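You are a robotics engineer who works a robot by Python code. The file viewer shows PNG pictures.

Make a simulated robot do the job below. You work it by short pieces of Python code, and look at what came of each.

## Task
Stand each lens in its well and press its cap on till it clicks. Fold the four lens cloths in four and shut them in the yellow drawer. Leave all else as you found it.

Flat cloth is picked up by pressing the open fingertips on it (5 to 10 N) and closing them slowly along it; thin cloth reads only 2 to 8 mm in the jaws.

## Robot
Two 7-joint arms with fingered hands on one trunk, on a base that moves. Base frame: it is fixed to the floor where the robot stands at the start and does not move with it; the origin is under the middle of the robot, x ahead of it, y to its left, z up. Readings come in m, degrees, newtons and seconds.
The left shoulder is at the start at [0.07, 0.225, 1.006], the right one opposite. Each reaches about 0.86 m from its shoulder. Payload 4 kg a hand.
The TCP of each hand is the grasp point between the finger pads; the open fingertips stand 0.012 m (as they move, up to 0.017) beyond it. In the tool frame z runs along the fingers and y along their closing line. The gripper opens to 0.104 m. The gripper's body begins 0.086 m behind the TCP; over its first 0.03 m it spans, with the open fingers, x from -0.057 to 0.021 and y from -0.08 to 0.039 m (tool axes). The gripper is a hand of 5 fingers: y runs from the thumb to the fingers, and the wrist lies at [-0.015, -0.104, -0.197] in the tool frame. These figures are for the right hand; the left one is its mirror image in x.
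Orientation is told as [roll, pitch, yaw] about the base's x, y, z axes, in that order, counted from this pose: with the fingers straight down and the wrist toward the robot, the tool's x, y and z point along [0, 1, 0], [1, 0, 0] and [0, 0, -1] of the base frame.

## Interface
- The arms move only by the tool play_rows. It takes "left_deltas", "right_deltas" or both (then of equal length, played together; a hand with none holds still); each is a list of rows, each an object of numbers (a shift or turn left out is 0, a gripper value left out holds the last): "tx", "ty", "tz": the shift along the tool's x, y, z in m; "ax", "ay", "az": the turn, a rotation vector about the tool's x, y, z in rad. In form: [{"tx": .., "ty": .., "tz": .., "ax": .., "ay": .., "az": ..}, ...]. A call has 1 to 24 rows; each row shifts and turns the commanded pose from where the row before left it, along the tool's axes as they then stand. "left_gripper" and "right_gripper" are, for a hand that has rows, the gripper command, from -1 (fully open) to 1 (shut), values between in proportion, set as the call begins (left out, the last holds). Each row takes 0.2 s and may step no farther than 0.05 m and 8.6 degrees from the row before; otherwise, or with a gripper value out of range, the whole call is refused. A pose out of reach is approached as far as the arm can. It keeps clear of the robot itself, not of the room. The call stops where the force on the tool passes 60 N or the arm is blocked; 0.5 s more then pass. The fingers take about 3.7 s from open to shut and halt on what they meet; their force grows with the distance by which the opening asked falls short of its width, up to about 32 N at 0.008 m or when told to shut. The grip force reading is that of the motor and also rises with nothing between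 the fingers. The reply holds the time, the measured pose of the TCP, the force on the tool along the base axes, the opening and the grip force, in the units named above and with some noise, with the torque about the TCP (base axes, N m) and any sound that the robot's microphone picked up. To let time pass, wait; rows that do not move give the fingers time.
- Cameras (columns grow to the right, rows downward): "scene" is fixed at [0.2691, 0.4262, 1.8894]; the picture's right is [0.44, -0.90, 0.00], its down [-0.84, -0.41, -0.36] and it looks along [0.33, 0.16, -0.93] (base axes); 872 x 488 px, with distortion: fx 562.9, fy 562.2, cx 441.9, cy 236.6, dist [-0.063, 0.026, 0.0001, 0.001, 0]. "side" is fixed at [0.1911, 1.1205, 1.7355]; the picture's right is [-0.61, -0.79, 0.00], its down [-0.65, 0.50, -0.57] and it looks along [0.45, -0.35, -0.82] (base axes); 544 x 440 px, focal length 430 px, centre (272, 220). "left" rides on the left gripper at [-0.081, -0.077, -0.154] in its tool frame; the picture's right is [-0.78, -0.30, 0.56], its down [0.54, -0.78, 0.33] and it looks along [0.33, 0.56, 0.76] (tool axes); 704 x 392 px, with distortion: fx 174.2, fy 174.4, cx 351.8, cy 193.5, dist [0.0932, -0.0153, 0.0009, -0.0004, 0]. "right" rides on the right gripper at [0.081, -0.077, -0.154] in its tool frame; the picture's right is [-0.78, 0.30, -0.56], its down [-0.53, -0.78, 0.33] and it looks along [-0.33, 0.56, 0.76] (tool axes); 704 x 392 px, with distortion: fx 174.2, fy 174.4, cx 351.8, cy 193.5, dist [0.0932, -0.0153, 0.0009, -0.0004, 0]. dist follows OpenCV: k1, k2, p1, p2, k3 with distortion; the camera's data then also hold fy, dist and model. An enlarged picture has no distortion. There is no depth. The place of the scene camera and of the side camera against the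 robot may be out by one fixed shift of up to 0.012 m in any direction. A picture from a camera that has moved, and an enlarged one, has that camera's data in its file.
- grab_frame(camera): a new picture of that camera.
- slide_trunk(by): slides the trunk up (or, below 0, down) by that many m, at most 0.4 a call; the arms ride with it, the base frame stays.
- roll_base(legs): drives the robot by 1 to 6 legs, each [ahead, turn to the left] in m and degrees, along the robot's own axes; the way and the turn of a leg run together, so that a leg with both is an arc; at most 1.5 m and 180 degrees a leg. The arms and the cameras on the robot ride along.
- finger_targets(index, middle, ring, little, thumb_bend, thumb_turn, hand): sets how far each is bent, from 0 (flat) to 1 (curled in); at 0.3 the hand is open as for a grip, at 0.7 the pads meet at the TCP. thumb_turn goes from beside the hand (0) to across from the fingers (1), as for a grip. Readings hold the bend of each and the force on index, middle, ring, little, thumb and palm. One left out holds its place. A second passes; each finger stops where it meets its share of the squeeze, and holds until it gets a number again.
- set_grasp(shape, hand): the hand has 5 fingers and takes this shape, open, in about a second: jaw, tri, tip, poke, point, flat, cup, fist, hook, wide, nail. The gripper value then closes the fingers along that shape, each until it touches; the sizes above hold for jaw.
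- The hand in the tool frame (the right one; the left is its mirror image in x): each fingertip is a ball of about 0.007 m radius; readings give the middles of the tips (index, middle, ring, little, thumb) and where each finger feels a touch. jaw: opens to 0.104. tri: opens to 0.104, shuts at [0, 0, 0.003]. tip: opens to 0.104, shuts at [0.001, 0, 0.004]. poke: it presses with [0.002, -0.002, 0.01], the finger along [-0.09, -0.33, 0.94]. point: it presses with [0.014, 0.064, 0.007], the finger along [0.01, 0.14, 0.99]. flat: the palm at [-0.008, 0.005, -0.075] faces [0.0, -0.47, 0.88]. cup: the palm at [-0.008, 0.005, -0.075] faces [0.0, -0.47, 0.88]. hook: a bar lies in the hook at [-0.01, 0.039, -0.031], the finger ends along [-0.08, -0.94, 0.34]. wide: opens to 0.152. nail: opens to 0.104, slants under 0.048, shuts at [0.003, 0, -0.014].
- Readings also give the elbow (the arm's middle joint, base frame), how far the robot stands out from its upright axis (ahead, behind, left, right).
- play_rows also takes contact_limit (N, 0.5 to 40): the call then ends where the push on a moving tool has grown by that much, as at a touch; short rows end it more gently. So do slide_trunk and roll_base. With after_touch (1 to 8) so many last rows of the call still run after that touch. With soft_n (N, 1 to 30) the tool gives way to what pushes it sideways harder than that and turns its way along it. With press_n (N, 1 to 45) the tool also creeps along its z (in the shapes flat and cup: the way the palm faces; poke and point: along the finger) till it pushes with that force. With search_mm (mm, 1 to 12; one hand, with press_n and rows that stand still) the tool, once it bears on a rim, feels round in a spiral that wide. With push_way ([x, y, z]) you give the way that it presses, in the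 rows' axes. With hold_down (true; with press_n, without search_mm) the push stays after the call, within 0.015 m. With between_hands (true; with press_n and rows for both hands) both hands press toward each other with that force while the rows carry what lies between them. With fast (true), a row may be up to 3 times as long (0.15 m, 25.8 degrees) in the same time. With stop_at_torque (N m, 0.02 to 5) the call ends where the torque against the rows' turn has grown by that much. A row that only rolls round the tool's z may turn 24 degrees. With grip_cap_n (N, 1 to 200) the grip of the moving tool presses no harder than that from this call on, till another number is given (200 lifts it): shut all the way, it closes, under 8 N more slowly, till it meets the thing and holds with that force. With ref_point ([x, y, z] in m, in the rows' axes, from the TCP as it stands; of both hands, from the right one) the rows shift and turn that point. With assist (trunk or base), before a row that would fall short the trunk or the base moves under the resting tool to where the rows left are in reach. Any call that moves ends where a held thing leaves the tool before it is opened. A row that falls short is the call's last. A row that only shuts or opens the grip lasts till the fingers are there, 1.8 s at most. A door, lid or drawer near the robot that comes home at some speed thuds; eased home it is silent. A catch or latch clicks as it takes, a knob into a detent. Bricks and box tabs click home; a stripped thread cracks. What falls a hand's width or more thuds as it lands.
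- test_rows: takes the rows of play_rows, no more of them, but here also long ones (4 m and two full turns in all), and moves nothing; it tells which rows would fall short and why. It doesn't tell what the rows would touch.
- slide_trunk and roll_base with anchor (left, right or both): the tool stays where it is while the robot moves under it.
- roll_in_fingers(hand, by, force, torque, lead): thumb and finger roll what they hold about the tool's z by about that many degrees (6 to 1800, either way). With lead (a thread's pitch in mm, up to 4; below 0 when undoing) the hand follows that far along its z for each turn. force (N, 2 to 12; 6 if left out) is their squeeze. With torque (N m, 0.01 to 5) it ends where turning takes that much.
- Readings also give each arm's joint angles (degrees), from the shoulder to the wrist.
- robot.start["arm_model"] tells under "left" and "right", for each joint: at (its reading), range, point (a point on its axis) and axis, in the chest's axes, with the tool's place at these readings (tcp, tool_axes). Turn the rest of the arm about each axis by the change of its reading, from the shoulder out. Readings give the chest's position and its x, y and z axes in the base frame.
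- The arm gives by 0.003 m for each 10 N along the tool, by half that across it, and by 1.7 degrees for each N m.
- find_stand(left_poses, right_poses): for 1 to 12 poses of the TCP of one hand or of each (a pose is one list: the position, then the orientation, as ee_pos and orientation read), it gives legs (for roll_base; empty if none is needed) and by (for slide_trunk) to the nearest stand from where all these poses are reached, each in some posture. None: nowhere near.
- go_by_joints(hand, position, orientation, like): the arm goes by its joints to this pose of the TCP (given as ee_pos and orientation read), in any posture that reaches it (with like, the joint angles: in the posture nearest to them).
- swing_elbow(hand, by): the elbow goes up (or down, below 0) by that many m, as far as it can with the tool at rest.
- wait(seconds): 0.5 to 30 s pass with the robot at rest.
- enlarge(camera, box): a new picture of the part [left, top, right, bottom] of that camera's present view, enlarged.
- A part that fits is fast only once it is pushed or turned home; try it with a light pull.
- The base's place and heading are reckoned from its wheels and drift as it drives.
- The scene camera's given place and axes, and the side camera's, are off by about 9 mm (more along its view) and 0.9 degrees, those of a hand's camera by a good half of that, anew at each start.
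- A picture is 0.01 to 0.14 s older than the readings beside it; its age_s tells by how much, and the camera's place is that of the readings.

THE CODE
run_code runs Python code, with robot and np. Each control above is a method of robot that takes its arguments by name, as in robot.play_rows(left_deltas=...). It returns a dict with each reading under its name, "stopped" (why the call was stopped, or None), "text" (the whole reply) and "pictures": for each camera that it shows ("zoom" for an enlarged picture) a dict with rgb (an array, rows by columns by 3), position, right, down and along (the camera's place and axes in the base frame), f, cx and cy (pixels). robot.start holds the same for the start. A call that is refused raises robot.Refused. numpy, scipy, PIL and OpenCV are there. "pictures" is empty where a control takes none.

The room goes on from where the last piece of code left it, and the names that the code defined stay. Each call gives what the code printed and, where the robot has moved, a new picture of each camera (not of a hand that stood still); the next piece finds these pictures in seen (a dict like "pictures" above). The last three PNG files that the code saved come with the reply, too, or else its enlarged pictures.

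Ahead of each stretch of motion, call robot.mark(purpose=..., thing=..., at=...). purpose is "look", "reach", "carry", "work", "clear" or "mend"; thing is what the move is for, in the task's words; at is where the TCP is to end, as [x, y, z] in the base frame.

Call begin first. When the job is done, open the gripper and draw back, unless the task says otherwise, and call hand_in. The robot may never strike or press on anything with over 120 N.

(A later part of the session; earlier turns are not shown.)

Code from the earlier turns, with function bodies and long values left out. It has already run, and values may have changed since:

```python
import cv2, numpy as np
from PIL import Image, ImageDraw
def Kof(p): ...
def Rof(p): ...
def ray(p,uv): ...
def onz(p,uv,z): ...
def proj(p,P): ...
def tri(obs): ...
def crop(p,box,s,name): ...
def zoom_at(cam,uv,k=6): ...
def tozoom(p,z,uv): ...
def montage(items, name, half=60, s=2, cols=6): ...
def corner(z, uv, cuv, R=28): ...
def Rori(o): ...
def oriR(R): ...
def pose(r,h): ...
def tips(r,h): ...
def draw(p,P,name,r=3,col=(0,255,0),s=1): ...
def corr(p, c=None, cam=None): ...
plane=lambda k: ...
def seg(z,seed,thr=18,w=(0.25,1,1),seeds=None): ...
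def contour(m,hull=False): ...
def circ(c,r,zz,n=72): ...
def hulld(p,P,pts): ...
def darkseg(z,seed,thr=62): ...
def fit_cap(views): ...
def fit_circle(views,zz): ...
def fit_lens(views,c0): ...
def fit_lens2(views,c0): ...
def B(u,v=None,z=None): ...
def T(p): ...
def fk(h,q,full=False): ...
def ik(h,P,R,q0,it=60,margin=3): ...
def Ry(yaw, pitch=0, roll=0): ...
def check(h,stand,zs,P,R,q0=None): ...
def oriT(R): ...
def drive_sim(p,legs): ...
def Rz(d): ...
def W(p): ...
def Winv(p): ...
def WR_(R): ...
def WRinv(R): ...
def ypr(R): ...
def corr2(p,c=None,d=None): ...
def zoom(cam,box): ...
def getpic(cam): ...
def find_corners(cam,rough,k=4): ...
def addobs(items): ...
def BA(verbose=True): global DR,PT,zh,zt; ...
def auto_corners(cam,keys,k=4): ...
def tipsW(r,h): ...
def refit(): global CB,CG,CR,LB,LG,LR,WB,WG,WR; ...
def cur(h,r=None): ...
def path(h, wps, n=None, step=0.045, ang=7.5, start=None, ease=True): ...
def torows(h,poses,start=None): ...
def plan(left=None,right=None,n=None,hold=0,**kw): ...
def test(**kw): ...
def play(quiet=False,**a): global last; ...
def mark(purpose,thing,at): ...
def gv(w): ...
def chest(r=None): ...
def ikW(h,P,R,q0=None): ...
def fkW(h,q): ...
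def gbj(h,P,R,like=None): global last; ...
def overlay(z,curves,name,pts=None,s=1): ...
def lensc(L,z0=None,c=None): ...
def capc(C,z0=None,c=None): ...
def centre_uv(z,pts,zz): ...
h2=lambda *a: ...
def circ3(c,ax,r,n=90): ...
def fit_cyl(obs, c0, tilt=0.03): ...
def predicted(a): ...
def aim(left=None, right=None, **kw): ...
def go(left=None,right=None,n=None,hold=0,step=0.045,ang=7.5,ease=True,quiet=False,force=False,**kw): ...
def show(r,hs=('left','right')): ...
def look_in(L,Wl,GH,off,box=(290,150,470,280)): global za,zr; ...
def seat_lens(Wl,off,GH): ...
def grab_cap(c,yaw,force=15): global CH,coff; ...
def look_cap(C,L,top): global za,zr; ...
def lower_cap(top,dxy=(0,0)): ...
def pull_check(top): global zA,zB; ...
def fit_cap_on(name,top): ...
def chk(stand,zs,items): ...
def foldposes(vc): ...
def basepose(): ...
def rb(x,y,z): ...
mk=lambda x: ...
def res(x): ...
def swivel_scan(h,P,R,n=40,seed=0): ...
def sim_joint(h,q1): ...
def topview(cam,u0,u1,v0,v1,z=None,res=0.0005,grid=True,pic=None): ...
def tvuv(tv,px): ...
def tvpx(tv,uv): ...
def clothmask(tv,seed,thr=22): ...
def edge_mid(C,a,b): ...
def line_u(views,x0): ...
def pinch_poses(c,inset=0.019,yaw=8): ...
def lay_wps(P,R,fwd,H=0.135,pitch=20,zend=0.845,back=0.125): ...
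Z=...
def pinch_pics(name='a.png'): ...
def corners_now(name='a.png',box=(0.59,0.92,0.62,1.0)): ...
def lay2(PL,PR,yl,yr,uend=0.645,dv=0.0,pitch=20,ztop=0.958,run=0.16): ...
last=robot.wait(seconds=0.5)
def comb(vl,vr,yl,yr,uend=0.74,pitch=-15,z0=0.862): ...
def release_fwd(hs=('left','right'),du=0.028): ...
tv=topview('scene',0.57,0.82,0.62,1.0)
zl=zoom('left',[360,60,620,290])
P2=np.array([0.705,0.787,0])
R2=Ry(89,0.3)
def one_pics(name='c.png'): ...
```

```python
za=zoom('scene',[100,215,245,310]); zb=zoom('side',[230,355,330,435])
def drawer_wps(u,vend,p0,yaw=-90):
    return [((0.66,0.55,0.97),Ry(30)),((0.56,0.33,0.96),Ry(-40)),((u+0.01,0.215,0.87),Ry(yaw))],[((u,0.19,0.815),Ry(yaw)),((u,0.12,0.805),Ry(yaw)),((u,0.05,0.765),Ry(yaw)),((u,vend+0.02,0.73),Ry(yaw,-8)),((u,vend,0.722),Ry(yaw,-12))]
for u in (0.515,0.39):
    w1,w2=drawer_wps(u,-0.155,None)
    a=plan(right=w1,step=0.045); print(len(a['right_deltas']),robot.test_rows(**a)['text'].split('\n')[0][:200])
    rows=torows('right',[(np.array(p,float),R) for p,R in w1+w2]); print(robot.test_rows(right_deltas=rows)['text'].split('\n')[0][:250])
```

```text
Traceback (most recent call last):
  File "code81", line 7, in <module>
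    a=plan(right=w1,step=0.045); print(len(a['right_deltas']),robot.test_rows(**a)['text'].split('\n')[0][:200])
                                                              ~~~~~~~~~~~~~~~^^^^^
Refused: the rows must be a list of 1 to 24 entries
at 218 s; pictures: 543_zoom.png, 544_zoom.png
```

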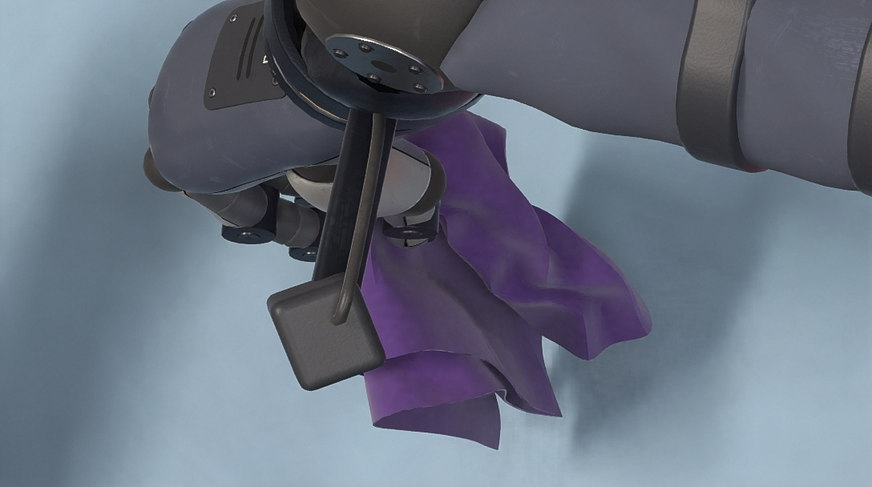

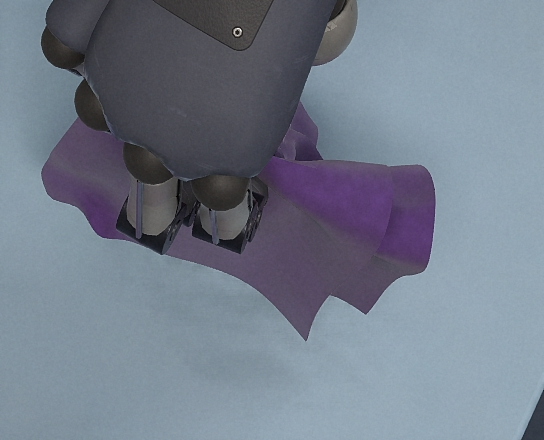

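```python
def test_long(**H):
    a={h+'_deltas':torows(h,[(np.array(p,float),R) for p,R in w]) for h,w in H.items()}
    t=robot.test_rows(**a)['text']; return '\n'.join(l for l in t.split('\n') if 'fingertips' not in l)[:300]
for u in (0.515,0.39):
    w1,w2=drawer_wps(u,-0.155,None); print(u,test_long(right=w1+w2))
    for p_,R_ in (w1[-1],w2[-1]):
        q,e,a,el=ikW('right',p_,R_,[30,50,-60,100,0,-60,100]); print(q.round(),round(e,3),el.round(2))
```

```text
0.515 right hand would fall short: row 2, 3, 4, 5, 6, 7, 8 (row 2: joint 4 at its end (1 is at the shoulder); short by 0.151 m and 44.0 degrees; another posture of the arm reaches the last pose; with assist the robot looks for a place from which the rows are in reach)
[  49.   74.  -84.  141.   52. -112.  169.] 0.028 [0.46 0.02 1.13]
[ -3.  97. -69.  82.  64. -24. 121.] 0.0 [ 0.39 -0.01  1.22]
0.39 right hand would fall short: row 2, 3, 4, 5, 6, 7, 8 (row 2: joint 4 at its end (1 is at the shoulder); short by 0.151 m and 44.0 degrees; another posture of the arm reaches the last pose; with assist the robot looks for a place from which the rows are in reach)
[ -38.   75.  -26.  141.   19. -112.  169.] 0.126 [ 0.34 -0.01  1.11]
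[  51.  106. -130.   90.   34.  -18.  142.] 0.0 [ 0.32 -0.02  1.23]
at 222 s; pictures: scene, side
```

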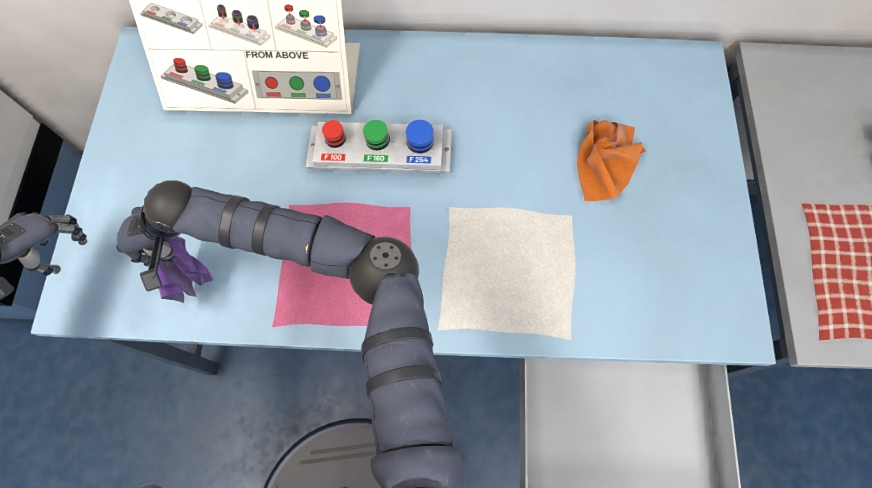

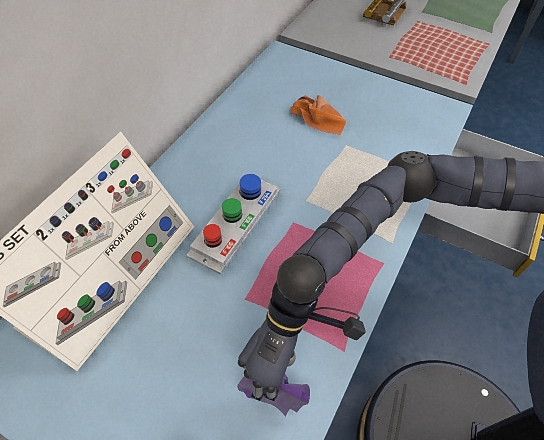

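```python
V=-0.15
w1=[((0.70,0.50,0.975),Ry(50)),((0.58,0.10,0.975),Ry(10)),((0.33,-0.12,0.95),Ry(0,-8)),((0.245,V,0.865),Ry(0,-10))]
w2=[((0.33,V,0.83),Ry(0,-10)),((0.41,V,0.77),Ry(0,-10)),((0.48,V,0.73),Ry(0,-5)),((0.545,V,0.721),Ry(0,10))]
print(test_long(right=w1+w2))
for yaw in (-20,):
    print(test_long(right=[(p,Rz(yaw)@R) if i>1 else (p,R) for i,(p,R) in enumerate(w1+w2)]))
q=np.array(last['right_joint angles'])
for p_,R_ in path('right',w1+w2)[::3]:
    q,e,a,el=ikW('right',p_,R_,q); print(p_.round(2),q.round(),round(e,3),el.round(2))
```

```text
every row is in reach
every row is in reach
[0.7  0.77 0.97] [ 77.   5. -78.  78.  79. -61.  -5.] 0.0 [0.65 0.36 1.13]
[0.7  0.63 0.97] [ 76.  28. -78. 107.  67. -64.  22.] 0.0 [0.64 0.23 1.13]
[0.7  0.5  0.97] [ 73.  50. -75. 124.  62. -66.  35.] 0.0 [0.58 0.11 1.13]
[0.68 0.37 0.98] [ 66.  76. -69. 135.  62. -62.  38.] 0.0 [0.47 0.02 1.16]
[0.64 0.24 0.98] [ 56. 105. -66. 140.  67. -45.  36.] 0.0 [ 0.33 -0.02  1.24]
[0.59 0.12 0.98] [ 59. 128. -80. 136.  84. -30.  13.] 0.0 [0.22 0.02 1.3 ]
[0.51 0.02 0.97] [ 76. 142. -93. 125. 105. -41. -21.] 0.0 [0.13 0.06 1.25]
[ 0.41 -0.07  0.96] [ 75. 144. -97. 111. 121. -47. -46.] 0.052 [0.12 0.06 1.26]
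[ 0.3  -0.13  0.94] [  69.  144. -109.   94.  141.  -49.  -75.] 0.063 [0.13 0.06 1.28]
[ 0.28 -0.15  0.85] [  82.  144. -120.   83.  135.  -48.  -80.] 0.028 [0.11 0.06 1.22]
[ 0.39 -0.15  0.78] [ 102.  139. -123.   80.  110.  -48.  -60.] 0.0 [0.14 0.05 1.13]
[ 0.5  -0.15  0.73] [ 133.  138. -130.   68.   96.  -50.  -61.] 0.0 [0.21 0.05 1.03]
at 222 s; pictures: scene, side
```

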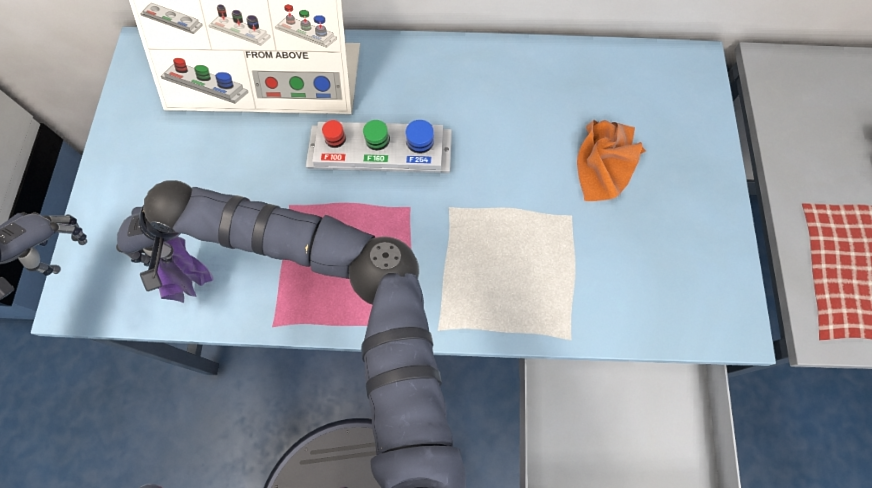

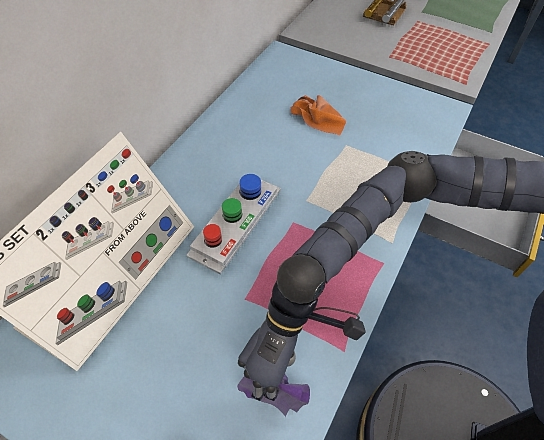

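```python
w1=[((0.73,0.50,0.97),Ry(50)),((0.66,0.10,0.97),Ry(10)),((0.42,-0.12,0.94),Ry(0,-8)),((0.25,V,0.885),Ry(0,-10))]
mark('carry','purple lens cloth',(0.545,V,0.721))
a=plan(right=w1,step=0.049); print(len(a['right_deltas']))
def go_split(right=None,left=None,step=0.045,ang=7.5,**kw):
    # long paths: played in two calls, each tested first
    H={h:w for h,w in(('left',left),('right',right)) if w is not None}
    n=max(len(path(h,w,step=step,ang=ang)) for h,w in H.items())
    if n<=24: return go(**H,step=step,ang=ang,**kw)
    t=test_long(**H)
    if not t.startswith('every'): raise RuntimeError(t)
    PP={h:path(h,w,n=n,step=step,ang=ang) for h,w in H.items()}; k=int(np.ceil(n/np.ceil(n/24)))
    for i in range(0,n,k):
        a={h+'_deltas':torows(h,P[i:i+k],start=None if i==0 else P[i-1]) for h,P in PP.items()}
        t=robot.test_rows(**a)['text']
        if not t.startswith('every'): raise RuntimeError(t.split('\n')[0])
        r=play(**a,**kw)
        if r['stopped']: break
    return r
go_split(right=w1,step=0.049)
zr=zoom('right',[200,130,440,320])
```

```text
26
t 224.7 stopped None
  right pos [0.6879 0.1848 0.9668] ypr [16.5  0.1  0.3] F [-0.1, 0.7, 1.7] w 0.005 g 15.8 [0.0, 0.0, 0.0, 0.1, 0.0, 0.0] elb [ 0.33 -0.02  1.22] q [ 72. 104. -81. 128.  73. -46.  26.]
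t 228.4 stopped None
  right pos [ 0.2509 -0.1506  0.8792] ypr [ 0.1 -9.9  0.3] F [1.0, 0.5, 0.8] w 0.005 g 16.4 [0.1, 0.0, 0.0, 0.0, 0.1, 0.0] elb [0.11 0.07 1.27] q [  70.  147. -122.   82.  153.  -48.  -92.]
at 229 s; pictures: scene, right, side, 556_zoom.png
```

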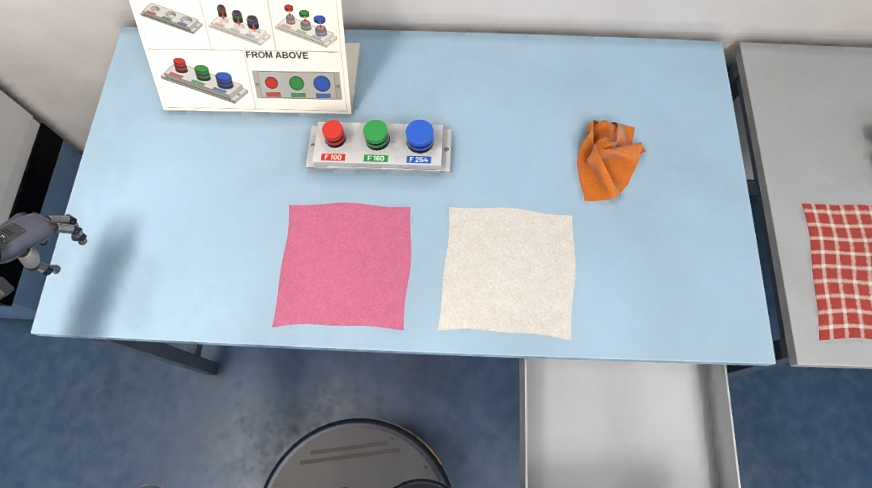

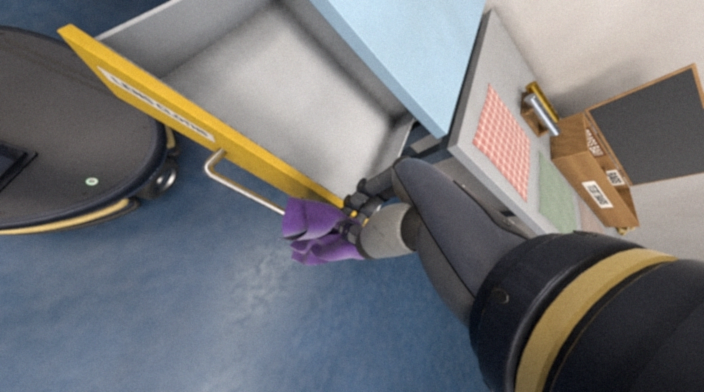

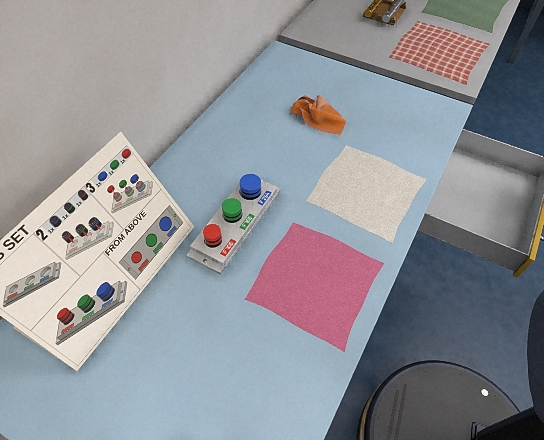

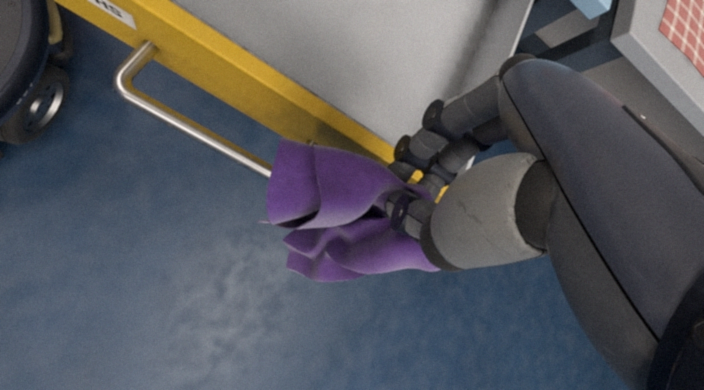

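```python
w2=[((0.29,V,0.845),Ry(0,-10)),((0.35,V,0.815),Ry(0,-10)),((0.41,V,0.765),Ry(0,-8)),((0.47,V,0.73),Ry(0,0)),((0.525,V,0.722),Ry(0,10))]
go(right=w2,step=0.02)
zr=zoom('right',[150,130,450,390]); za=zoom('scene',[600,350,760,488])
```

```text
t 234.0 stopped None
  right pos [ 0.5245 -0.15    0.7216] ypr [ 0.2 10.2 -0.1] F [0.2, 0.7, -0.8] w 0.005 g 15.9 [0.0, 0.0, 0.0, 0.0, 0.0, 0.0] elb [0.21 0.04 1.05] q [ 128.  134. -140.   64.  130.  -39.  -83.]
at 234 s; pictures: scene, right, side, 561_zoom.png, 562_zoom.png
```

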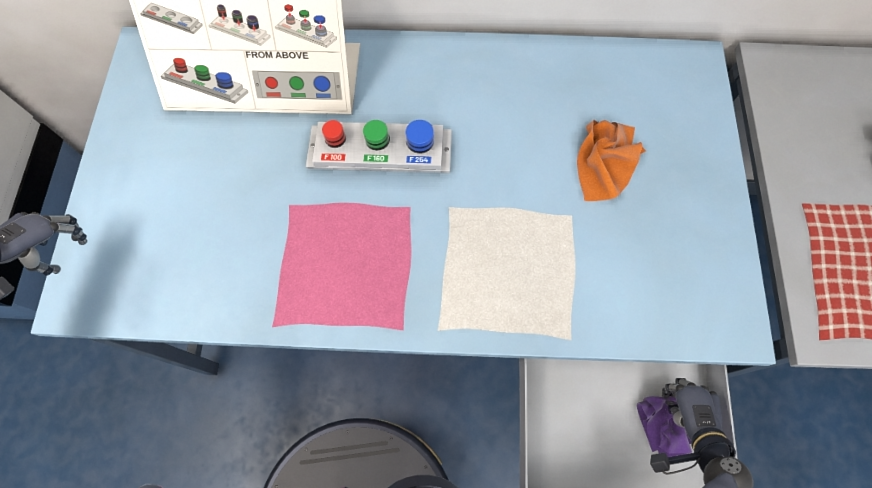

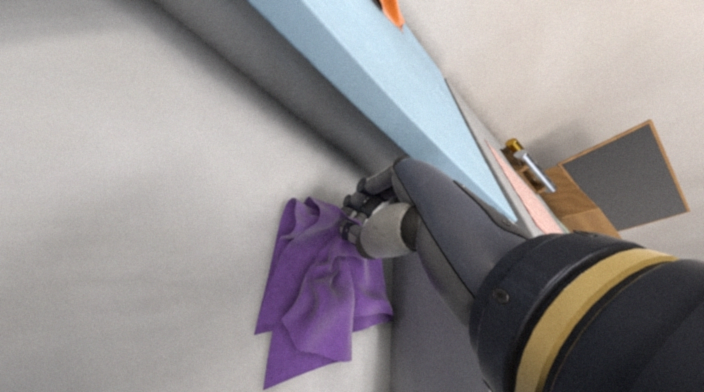

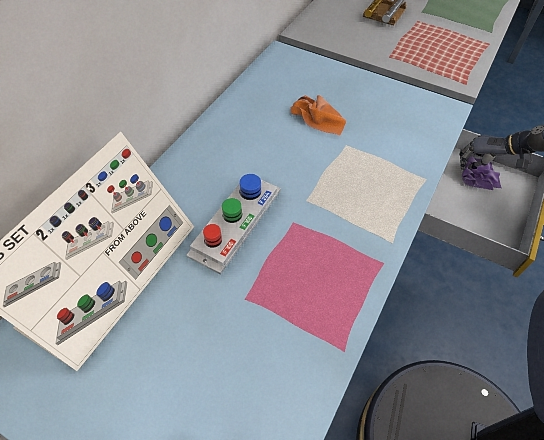

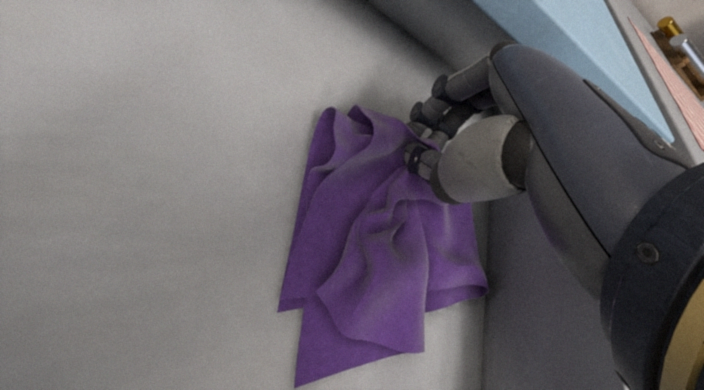

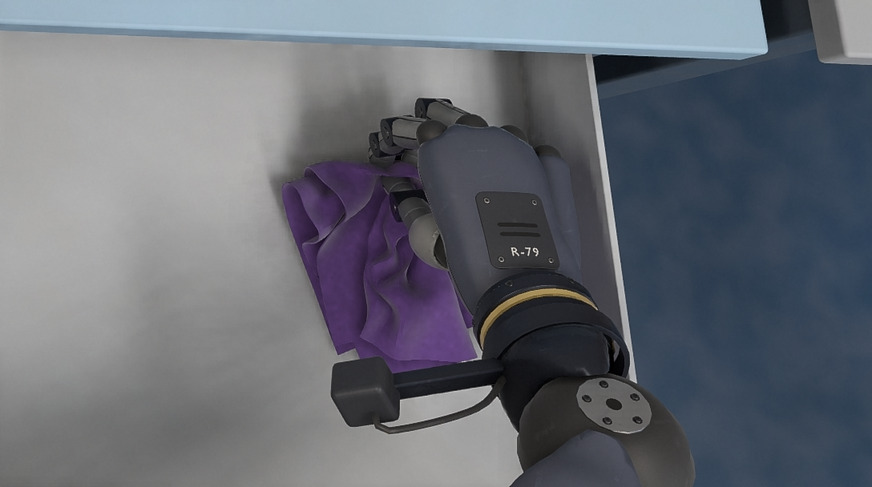

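```python
zr=zoom('right',[240,185,410,392]); Image.fromarray(zr['rgb']).resize((1408,784),Image.BICUBIC).save('a.png')
zs=zoom('side',[440,135,531,208]); Image.fromarray(zs['rgb']).resize((1088,880),Image.BICUBIC).save('b.png')
a=topview('right',0.36,0.58,-0.27,-0.04,z=0.705,res=0.0004); b=topview('scene',0.36,0.58,-0.27,-0.04,z=0.705,res=0.0004)
M=Image.new('RGB',(a['im'].width*2,a['im'].height)); M.paste(a['im'],(0,0)); M.paste(b['im'],(a['im'].width,0)); M.save('c.png')
```

```text
at 234 s; pictures: a.png, b.png, c.png
```

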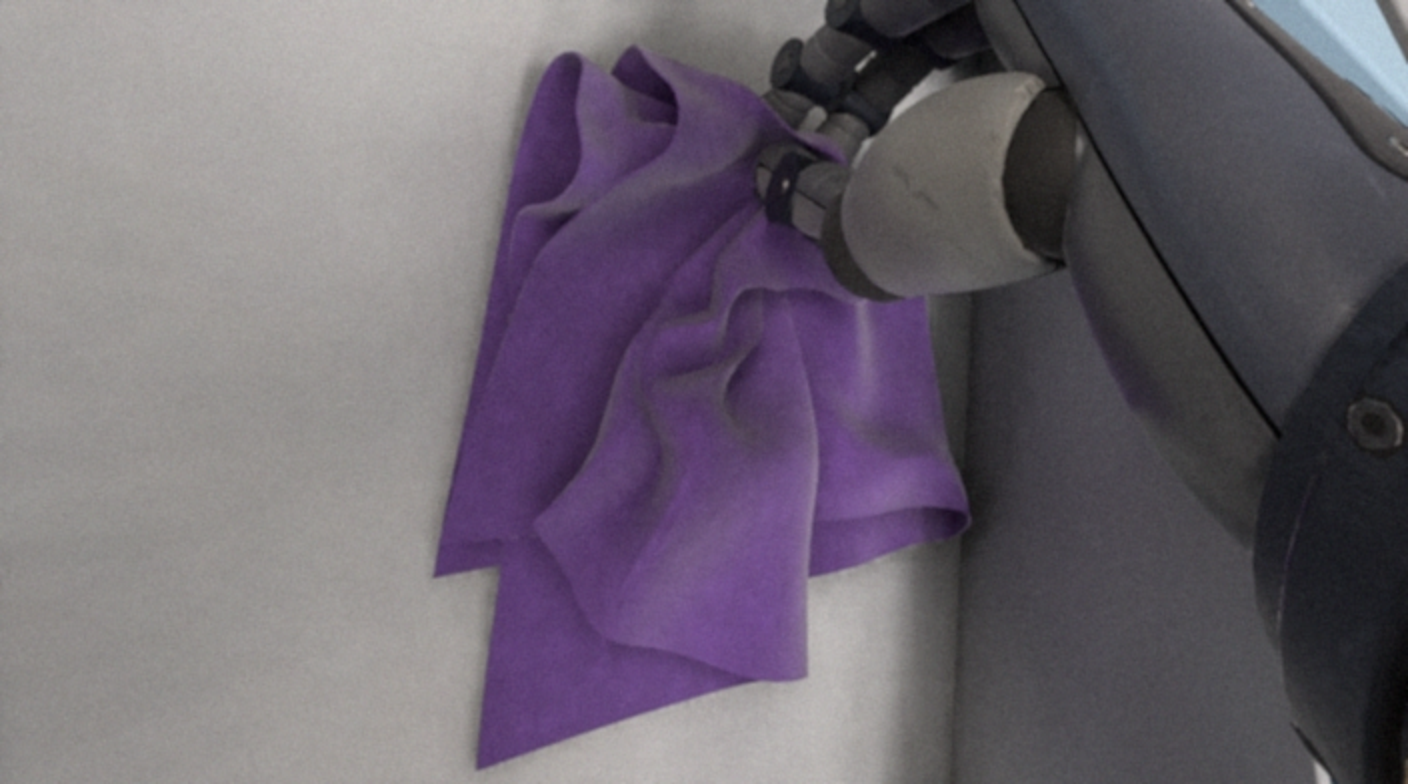

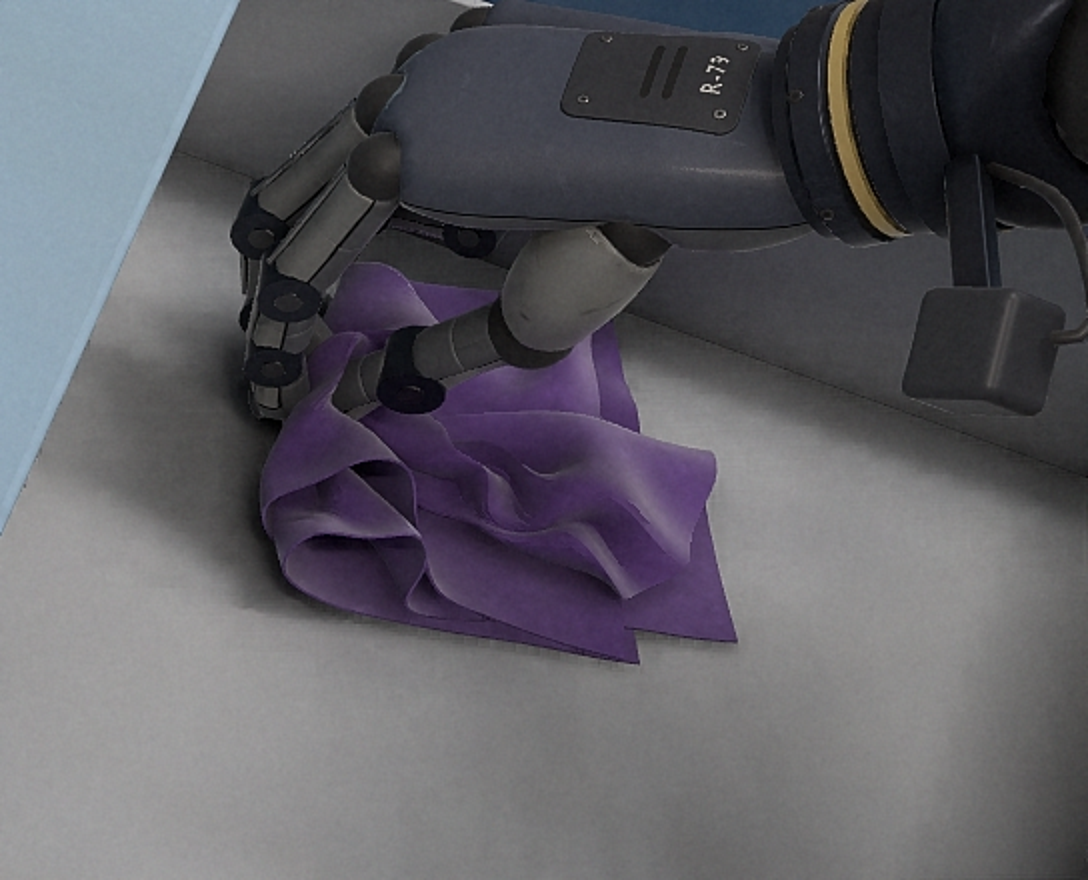

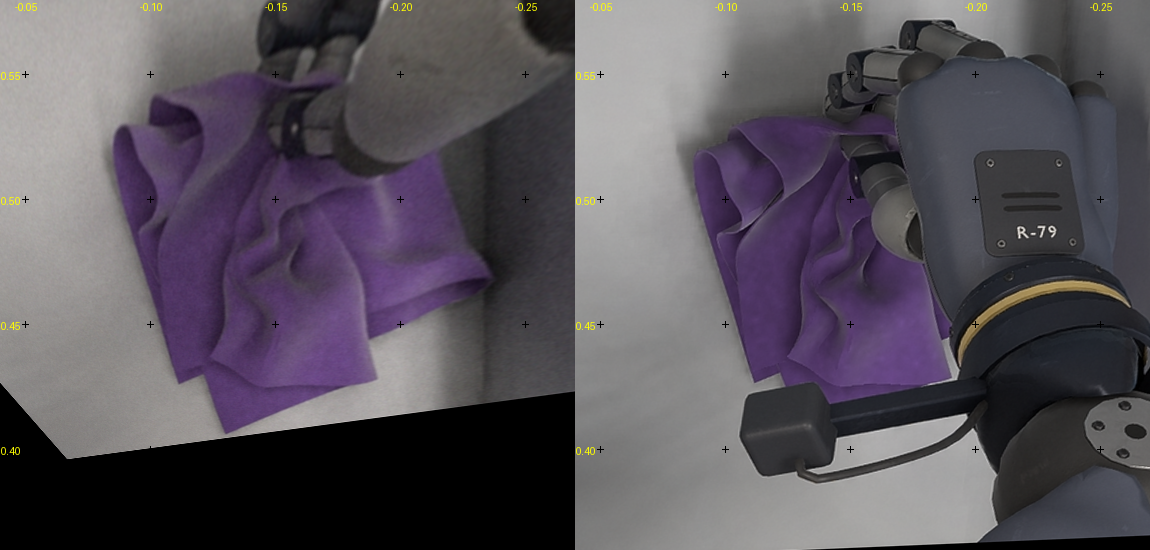

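```python
p,R=cur('right'); mark('clear','purple lens cloth',(0.47,-0.14,0.775))
play(right_deltas=Z,right_gripper=gv(0.02),quiet=True)
go(right=[(p+[0.016,0,0.001],Ry(0,17)),(p+[0.022,0,0.022],Ry(0,22))],step=0.012,quiet=True)
mark('mend','purple lens cloth',(0.46,-0.14,0.715))
go(right=[((0.52,-0.145,0.775),Ry(-10,12)),((0.465,-0.135,0.79),Ry(-75,0))],right_gripper=gv(0.03))
zs=zoom('side',[440,135,531,208]); Image.fromarray(zs['rgb']).resize((1088,880),Image.BICUBIC).save('b.png')
def drawer_tv(name='c.png',box=(0.36,0.58,-0.27,-0.04),z=0.707,res=0.0004,cams=('right','scene')):
    T_=[topview(c,*box,z=z,res=res) for c in cams]
    M=Image.new('RGB',(T_[0]['im'].width*len(T_),T_[0]['im'].height))
    for i,t in enumerate(T_): M.paste(t['im'],(i*t['im'].width,0))
    M.save(name)
drawer_tv()
```

```text
t 240.0 stopped None
  right pos [ 0.4655 -0.1347  0.7898] ypr [-74.9   0.1   0. ] F [1.0, 1.8, -0.4] w 0.0304 g 0.0 [0.0, 0.1, 0.0, 0.0, 0.1, 0.0] elb [0.5  0.04 1.28] q [-54. 120. -54. 106. 164.  35.  36.]
at 240 s; pictures: scene, right, side, b.png, c.png
```

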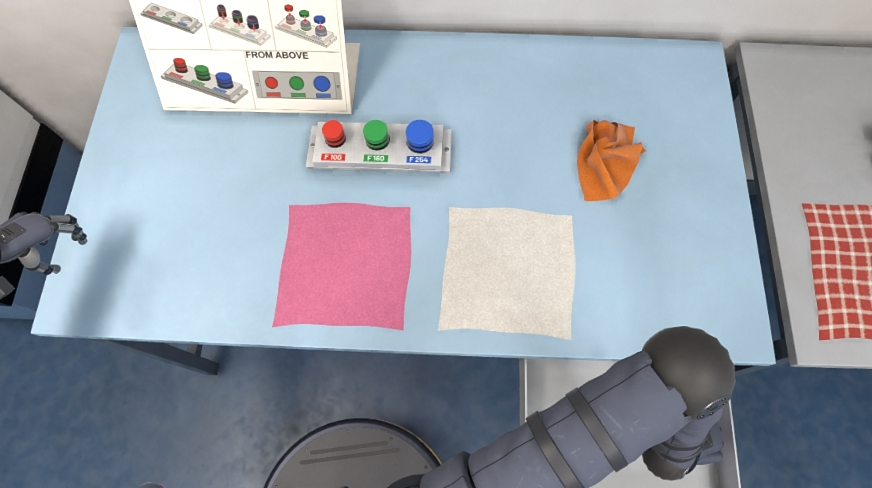

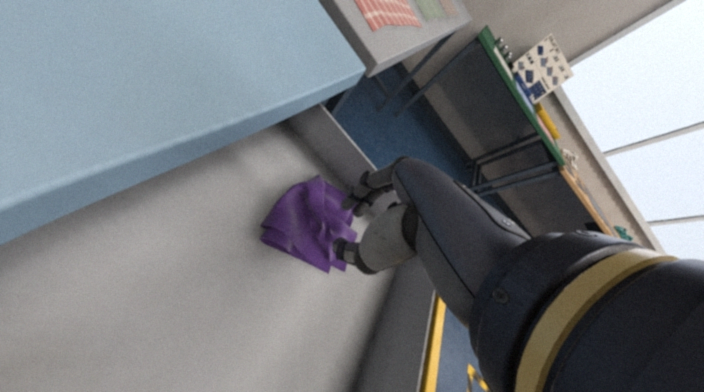

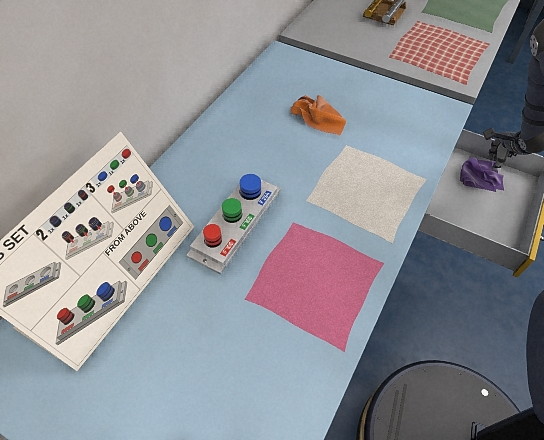

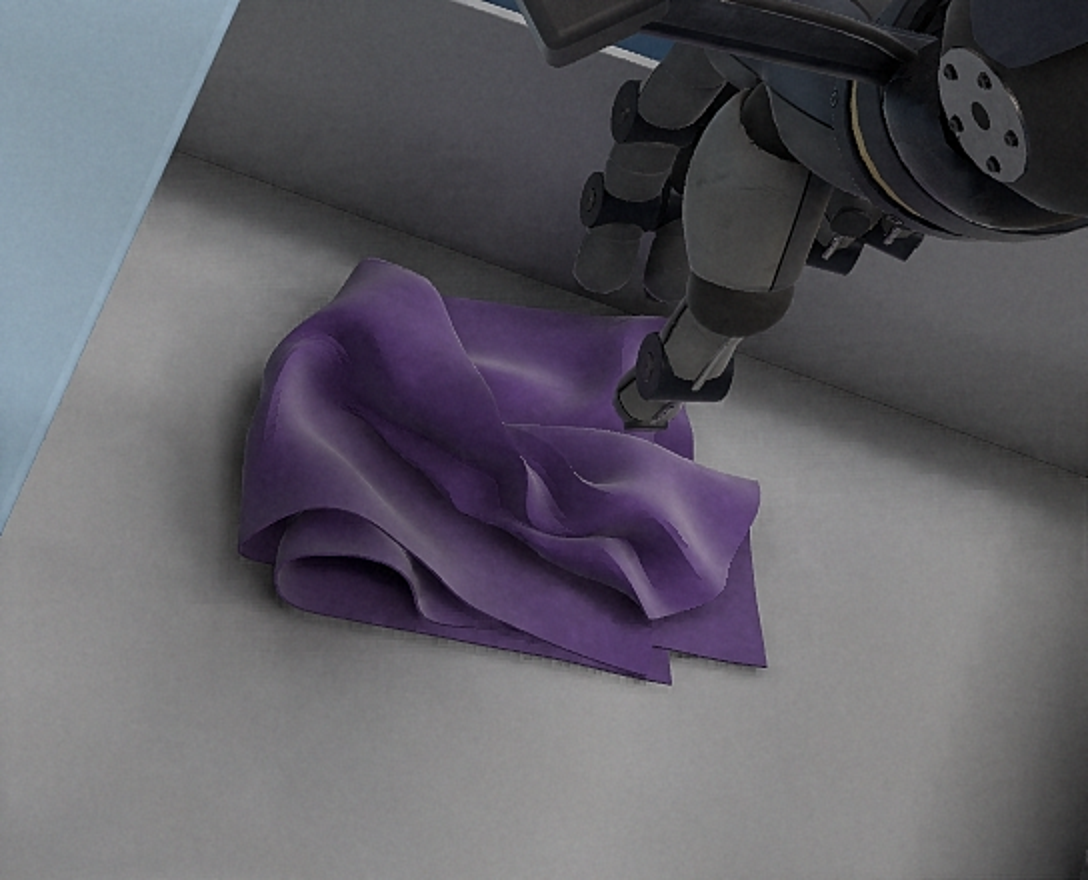

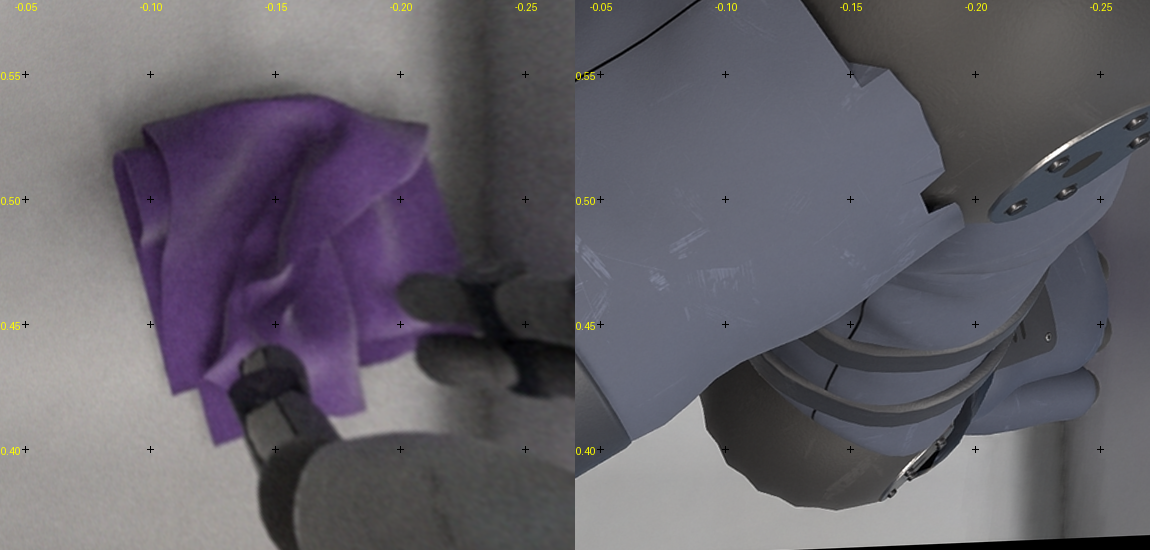

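```python
Rs=Ry(-80,0); P=np.array([0.452,-0.139,0])
go(right=[(P+[0,0,0.75],Rs),(P+[0,0,0.722],Rs)],step=0.02,quiet=True)
play(right_deltas=Z*4,press_n=4)
play(right_deltas=[{'ty':0.0022}]*9,press_n=4,right_gripper=gv(0.08)); print(last['right_fingertips'])
zs=zoom('side',[440,135,531,208]); Image.fromarray(zs['rgb']).resize((1088,880),Image.BICUBIC).save('b.png')
zr=zoom('right',[220,130,440,330]); Image.fromarray(zr['rgb']).resize((1408,784),Image.BICUBIC).save('a.png')
```

```text
Traceback (most recent call last):
  File "code88", line 3, in <module>
    go(right=[(P+[0,0,0.75],Rs),(P+[0,0,0.722],Rs)],step=0.02,quiet=True)
    ~~^^^^^^^^^^^^^^^^^^^^^^^^^^^^^^^^^^^^^^^^^^^^^^^^^^^^^^^^^^^^^^^^^^^
  File "code36", line 24, in go
    if not ok and not force: raise RuntimeError(t)
                             ^^^^^^^^^^^^^^^^^^^^^
RuntimeError: right hand would fall short: row 3, 4 (row 3: joint 1, 5 at its end (1 is at the shoulder); short by 0.017 m and 1.0 degrees; another posture of the arm reaches the last pose; with assist the robot looks for a place from which the rows are in reach)
at 240 s; pictures: scene, side
```

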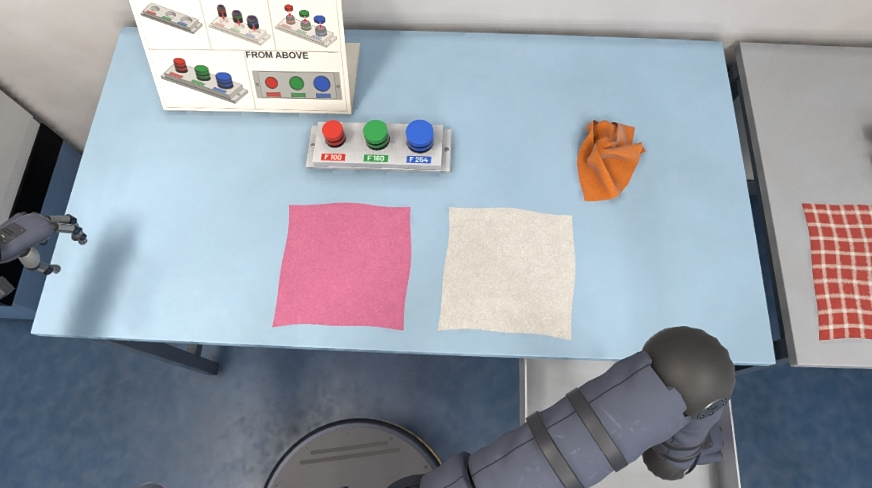

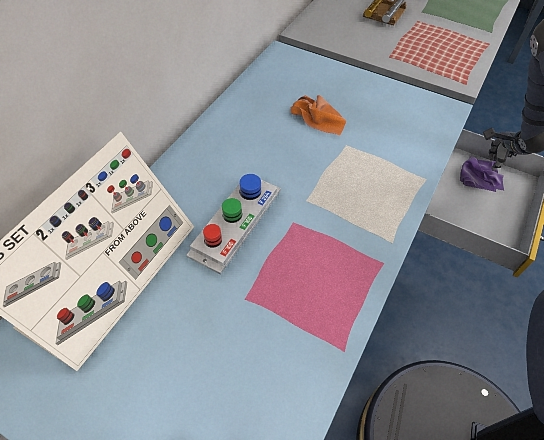

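```python
for yaw in (-70,-62,-55,-90,-100):
    Rs=Ry(yaw,0); print(yaw,test_long(right=[(P+[0,0,0.76],Rs),(P+[0,0,0.712],Rs),(P+Rs[:,1]*0.02+[0,0,0.712],Rs)])[:150])
seen_=[]
for m,q,el in swivel_scan('right',np.array([0.4655,-0.1347,0.79]),Ry(-75),n=30):
    if any(np.abs(q-s_).max()<20 for s_ in seen_): continue
    seen_.append(q); print(round(m),q.round(),el.round(2))
```

```text
-70 every row is in reach
-62 every row is in reach
-55 every row is in reach
-90 right hand would fall short: row 1, 2, 3 (row 1: joint 1, 5 at its end (1 is at the shoulder); short by 0.02 m and 10.0 degrees; another posture of th
-100 right hand would fall short: row 1, 2, 3 (row 1: joint 1, 5 at its end (1 is at the shoulder); short by 0.025 m and 19.0 degrees; another posture of t
37 [-29.  17.  66. 106.  15. -74.  33.] [0.21 0.17 0.92]
36 [ 38.  13. 108. 106. -18. -72. -39.] [0.53 0.25 0.94]
30 [  54.  115. -117.  106.   21.  -38.  132.] [ 0.28 -0.01  1.26]
23 [ 70.  29. 124. 106. -28. -58. -76.] [0.61 0.19 1.09]
19 [ -47.  118.  -57.  106.  -13.  -34. -150.] [0.49 0.04 1.28]
17 [  91.  128. -130.  106.   28.  -48.  100.] [0.19 0.01 1.18]
17 [  91.   42.  130.  106.  -28.  -47. -101.] [0.6  0.12 1.19]
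11 [ 68.  27. 123. 106. 153.  59. 108.] [0.61 0.19 1.07]
9 [102.  48. 131. 106. 155.  42.  65.] [0.57 0.09 1.23]
9 [  70.  119. -125.  106. -155.   41.  -61.] [ 0.24 -0.01  1.23]
7 [ -51.   29.   56.  106. -157.   66. -122.] [0.15 0.1  1.01]
at 240 s; pictures: scene, side
```

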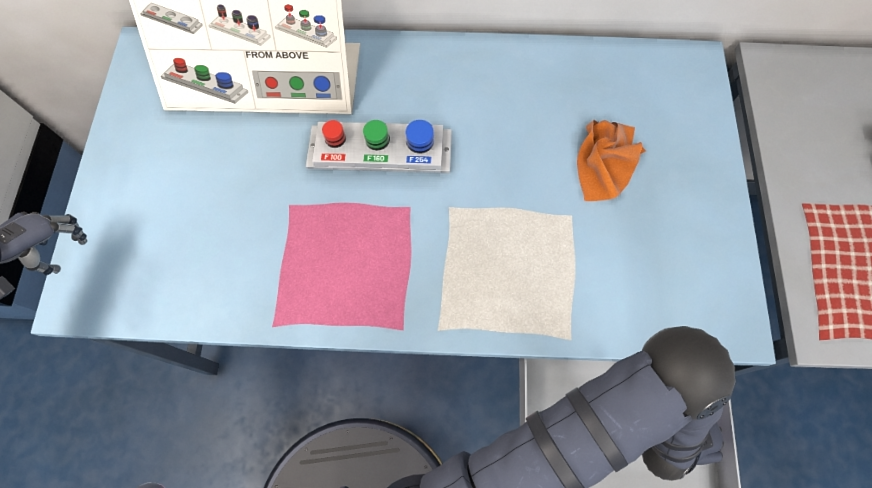

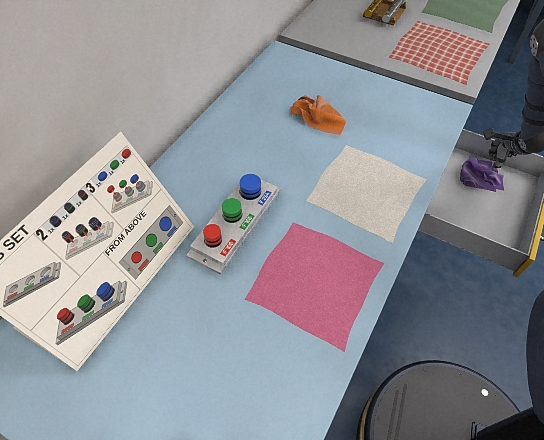

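```python
Rs=Ry(-68,0); P=np.array([0.447,-0.137,0])
go(right=[(P+[0,0,0.75],Rs),(P+[0,0,0.722],Rs)],step=0.02,quiet=True)
play(right_deltas=Z*4,press_n=4)
play(right_deltas=[{'ty':0.0022}]*9,press_n=4,right_gripper=gv(0.08)); print(last['right_fingertips'])
zs=zoom('side',[440,135,531,208]); Image.fromarray(zs['rgb']).resize((1088,880),Image.BICUBIC).save('b.png')
zr=zoom('right',[220,130,440,330]); Image.fromarray(zr['rgb']).resize((1408,784),Image.BICUBIC).save('a.png')
```

```text
t 242.6 stopped None
  right pos [ 0.4463 -0.1373  0.7173] ypr [-68.   -0.    0.1] F [0.7, 1.3, -0.9] w 0.0304 g 0.1 [0.1, 0.0, 0.0, 0.0, 0.0, 0.1] elb [ 0.43 -0.    1.22] q [-50. 102. -49.  96. 163.  37.  17.]
t 244.9 stopped None
  right pos [ 0.4541 -0.1553  0.7143] ypr [-67.9  -0.1   0.1] F [0.7, 0.9, 2.1] w 0.0803 g 0.0 [0.0, 0.0, 0.0, 0.1, 0.0, 0.1] elb [ 0.43 -0.    1.21] q [-50. 101. -48.  92. 162.  33.  16.]
[[0.0088, 0.0465, 0.0038], [-0.0073, 0.0468, 0.0037], [-0.0256, -0.0072, -0.0554], [-0.0356, -0.0082, -0.0615], [0.0004, -0.0478, 0.0029]]
at 245 s; pictures: scene, right, side, b.png, a.png
```

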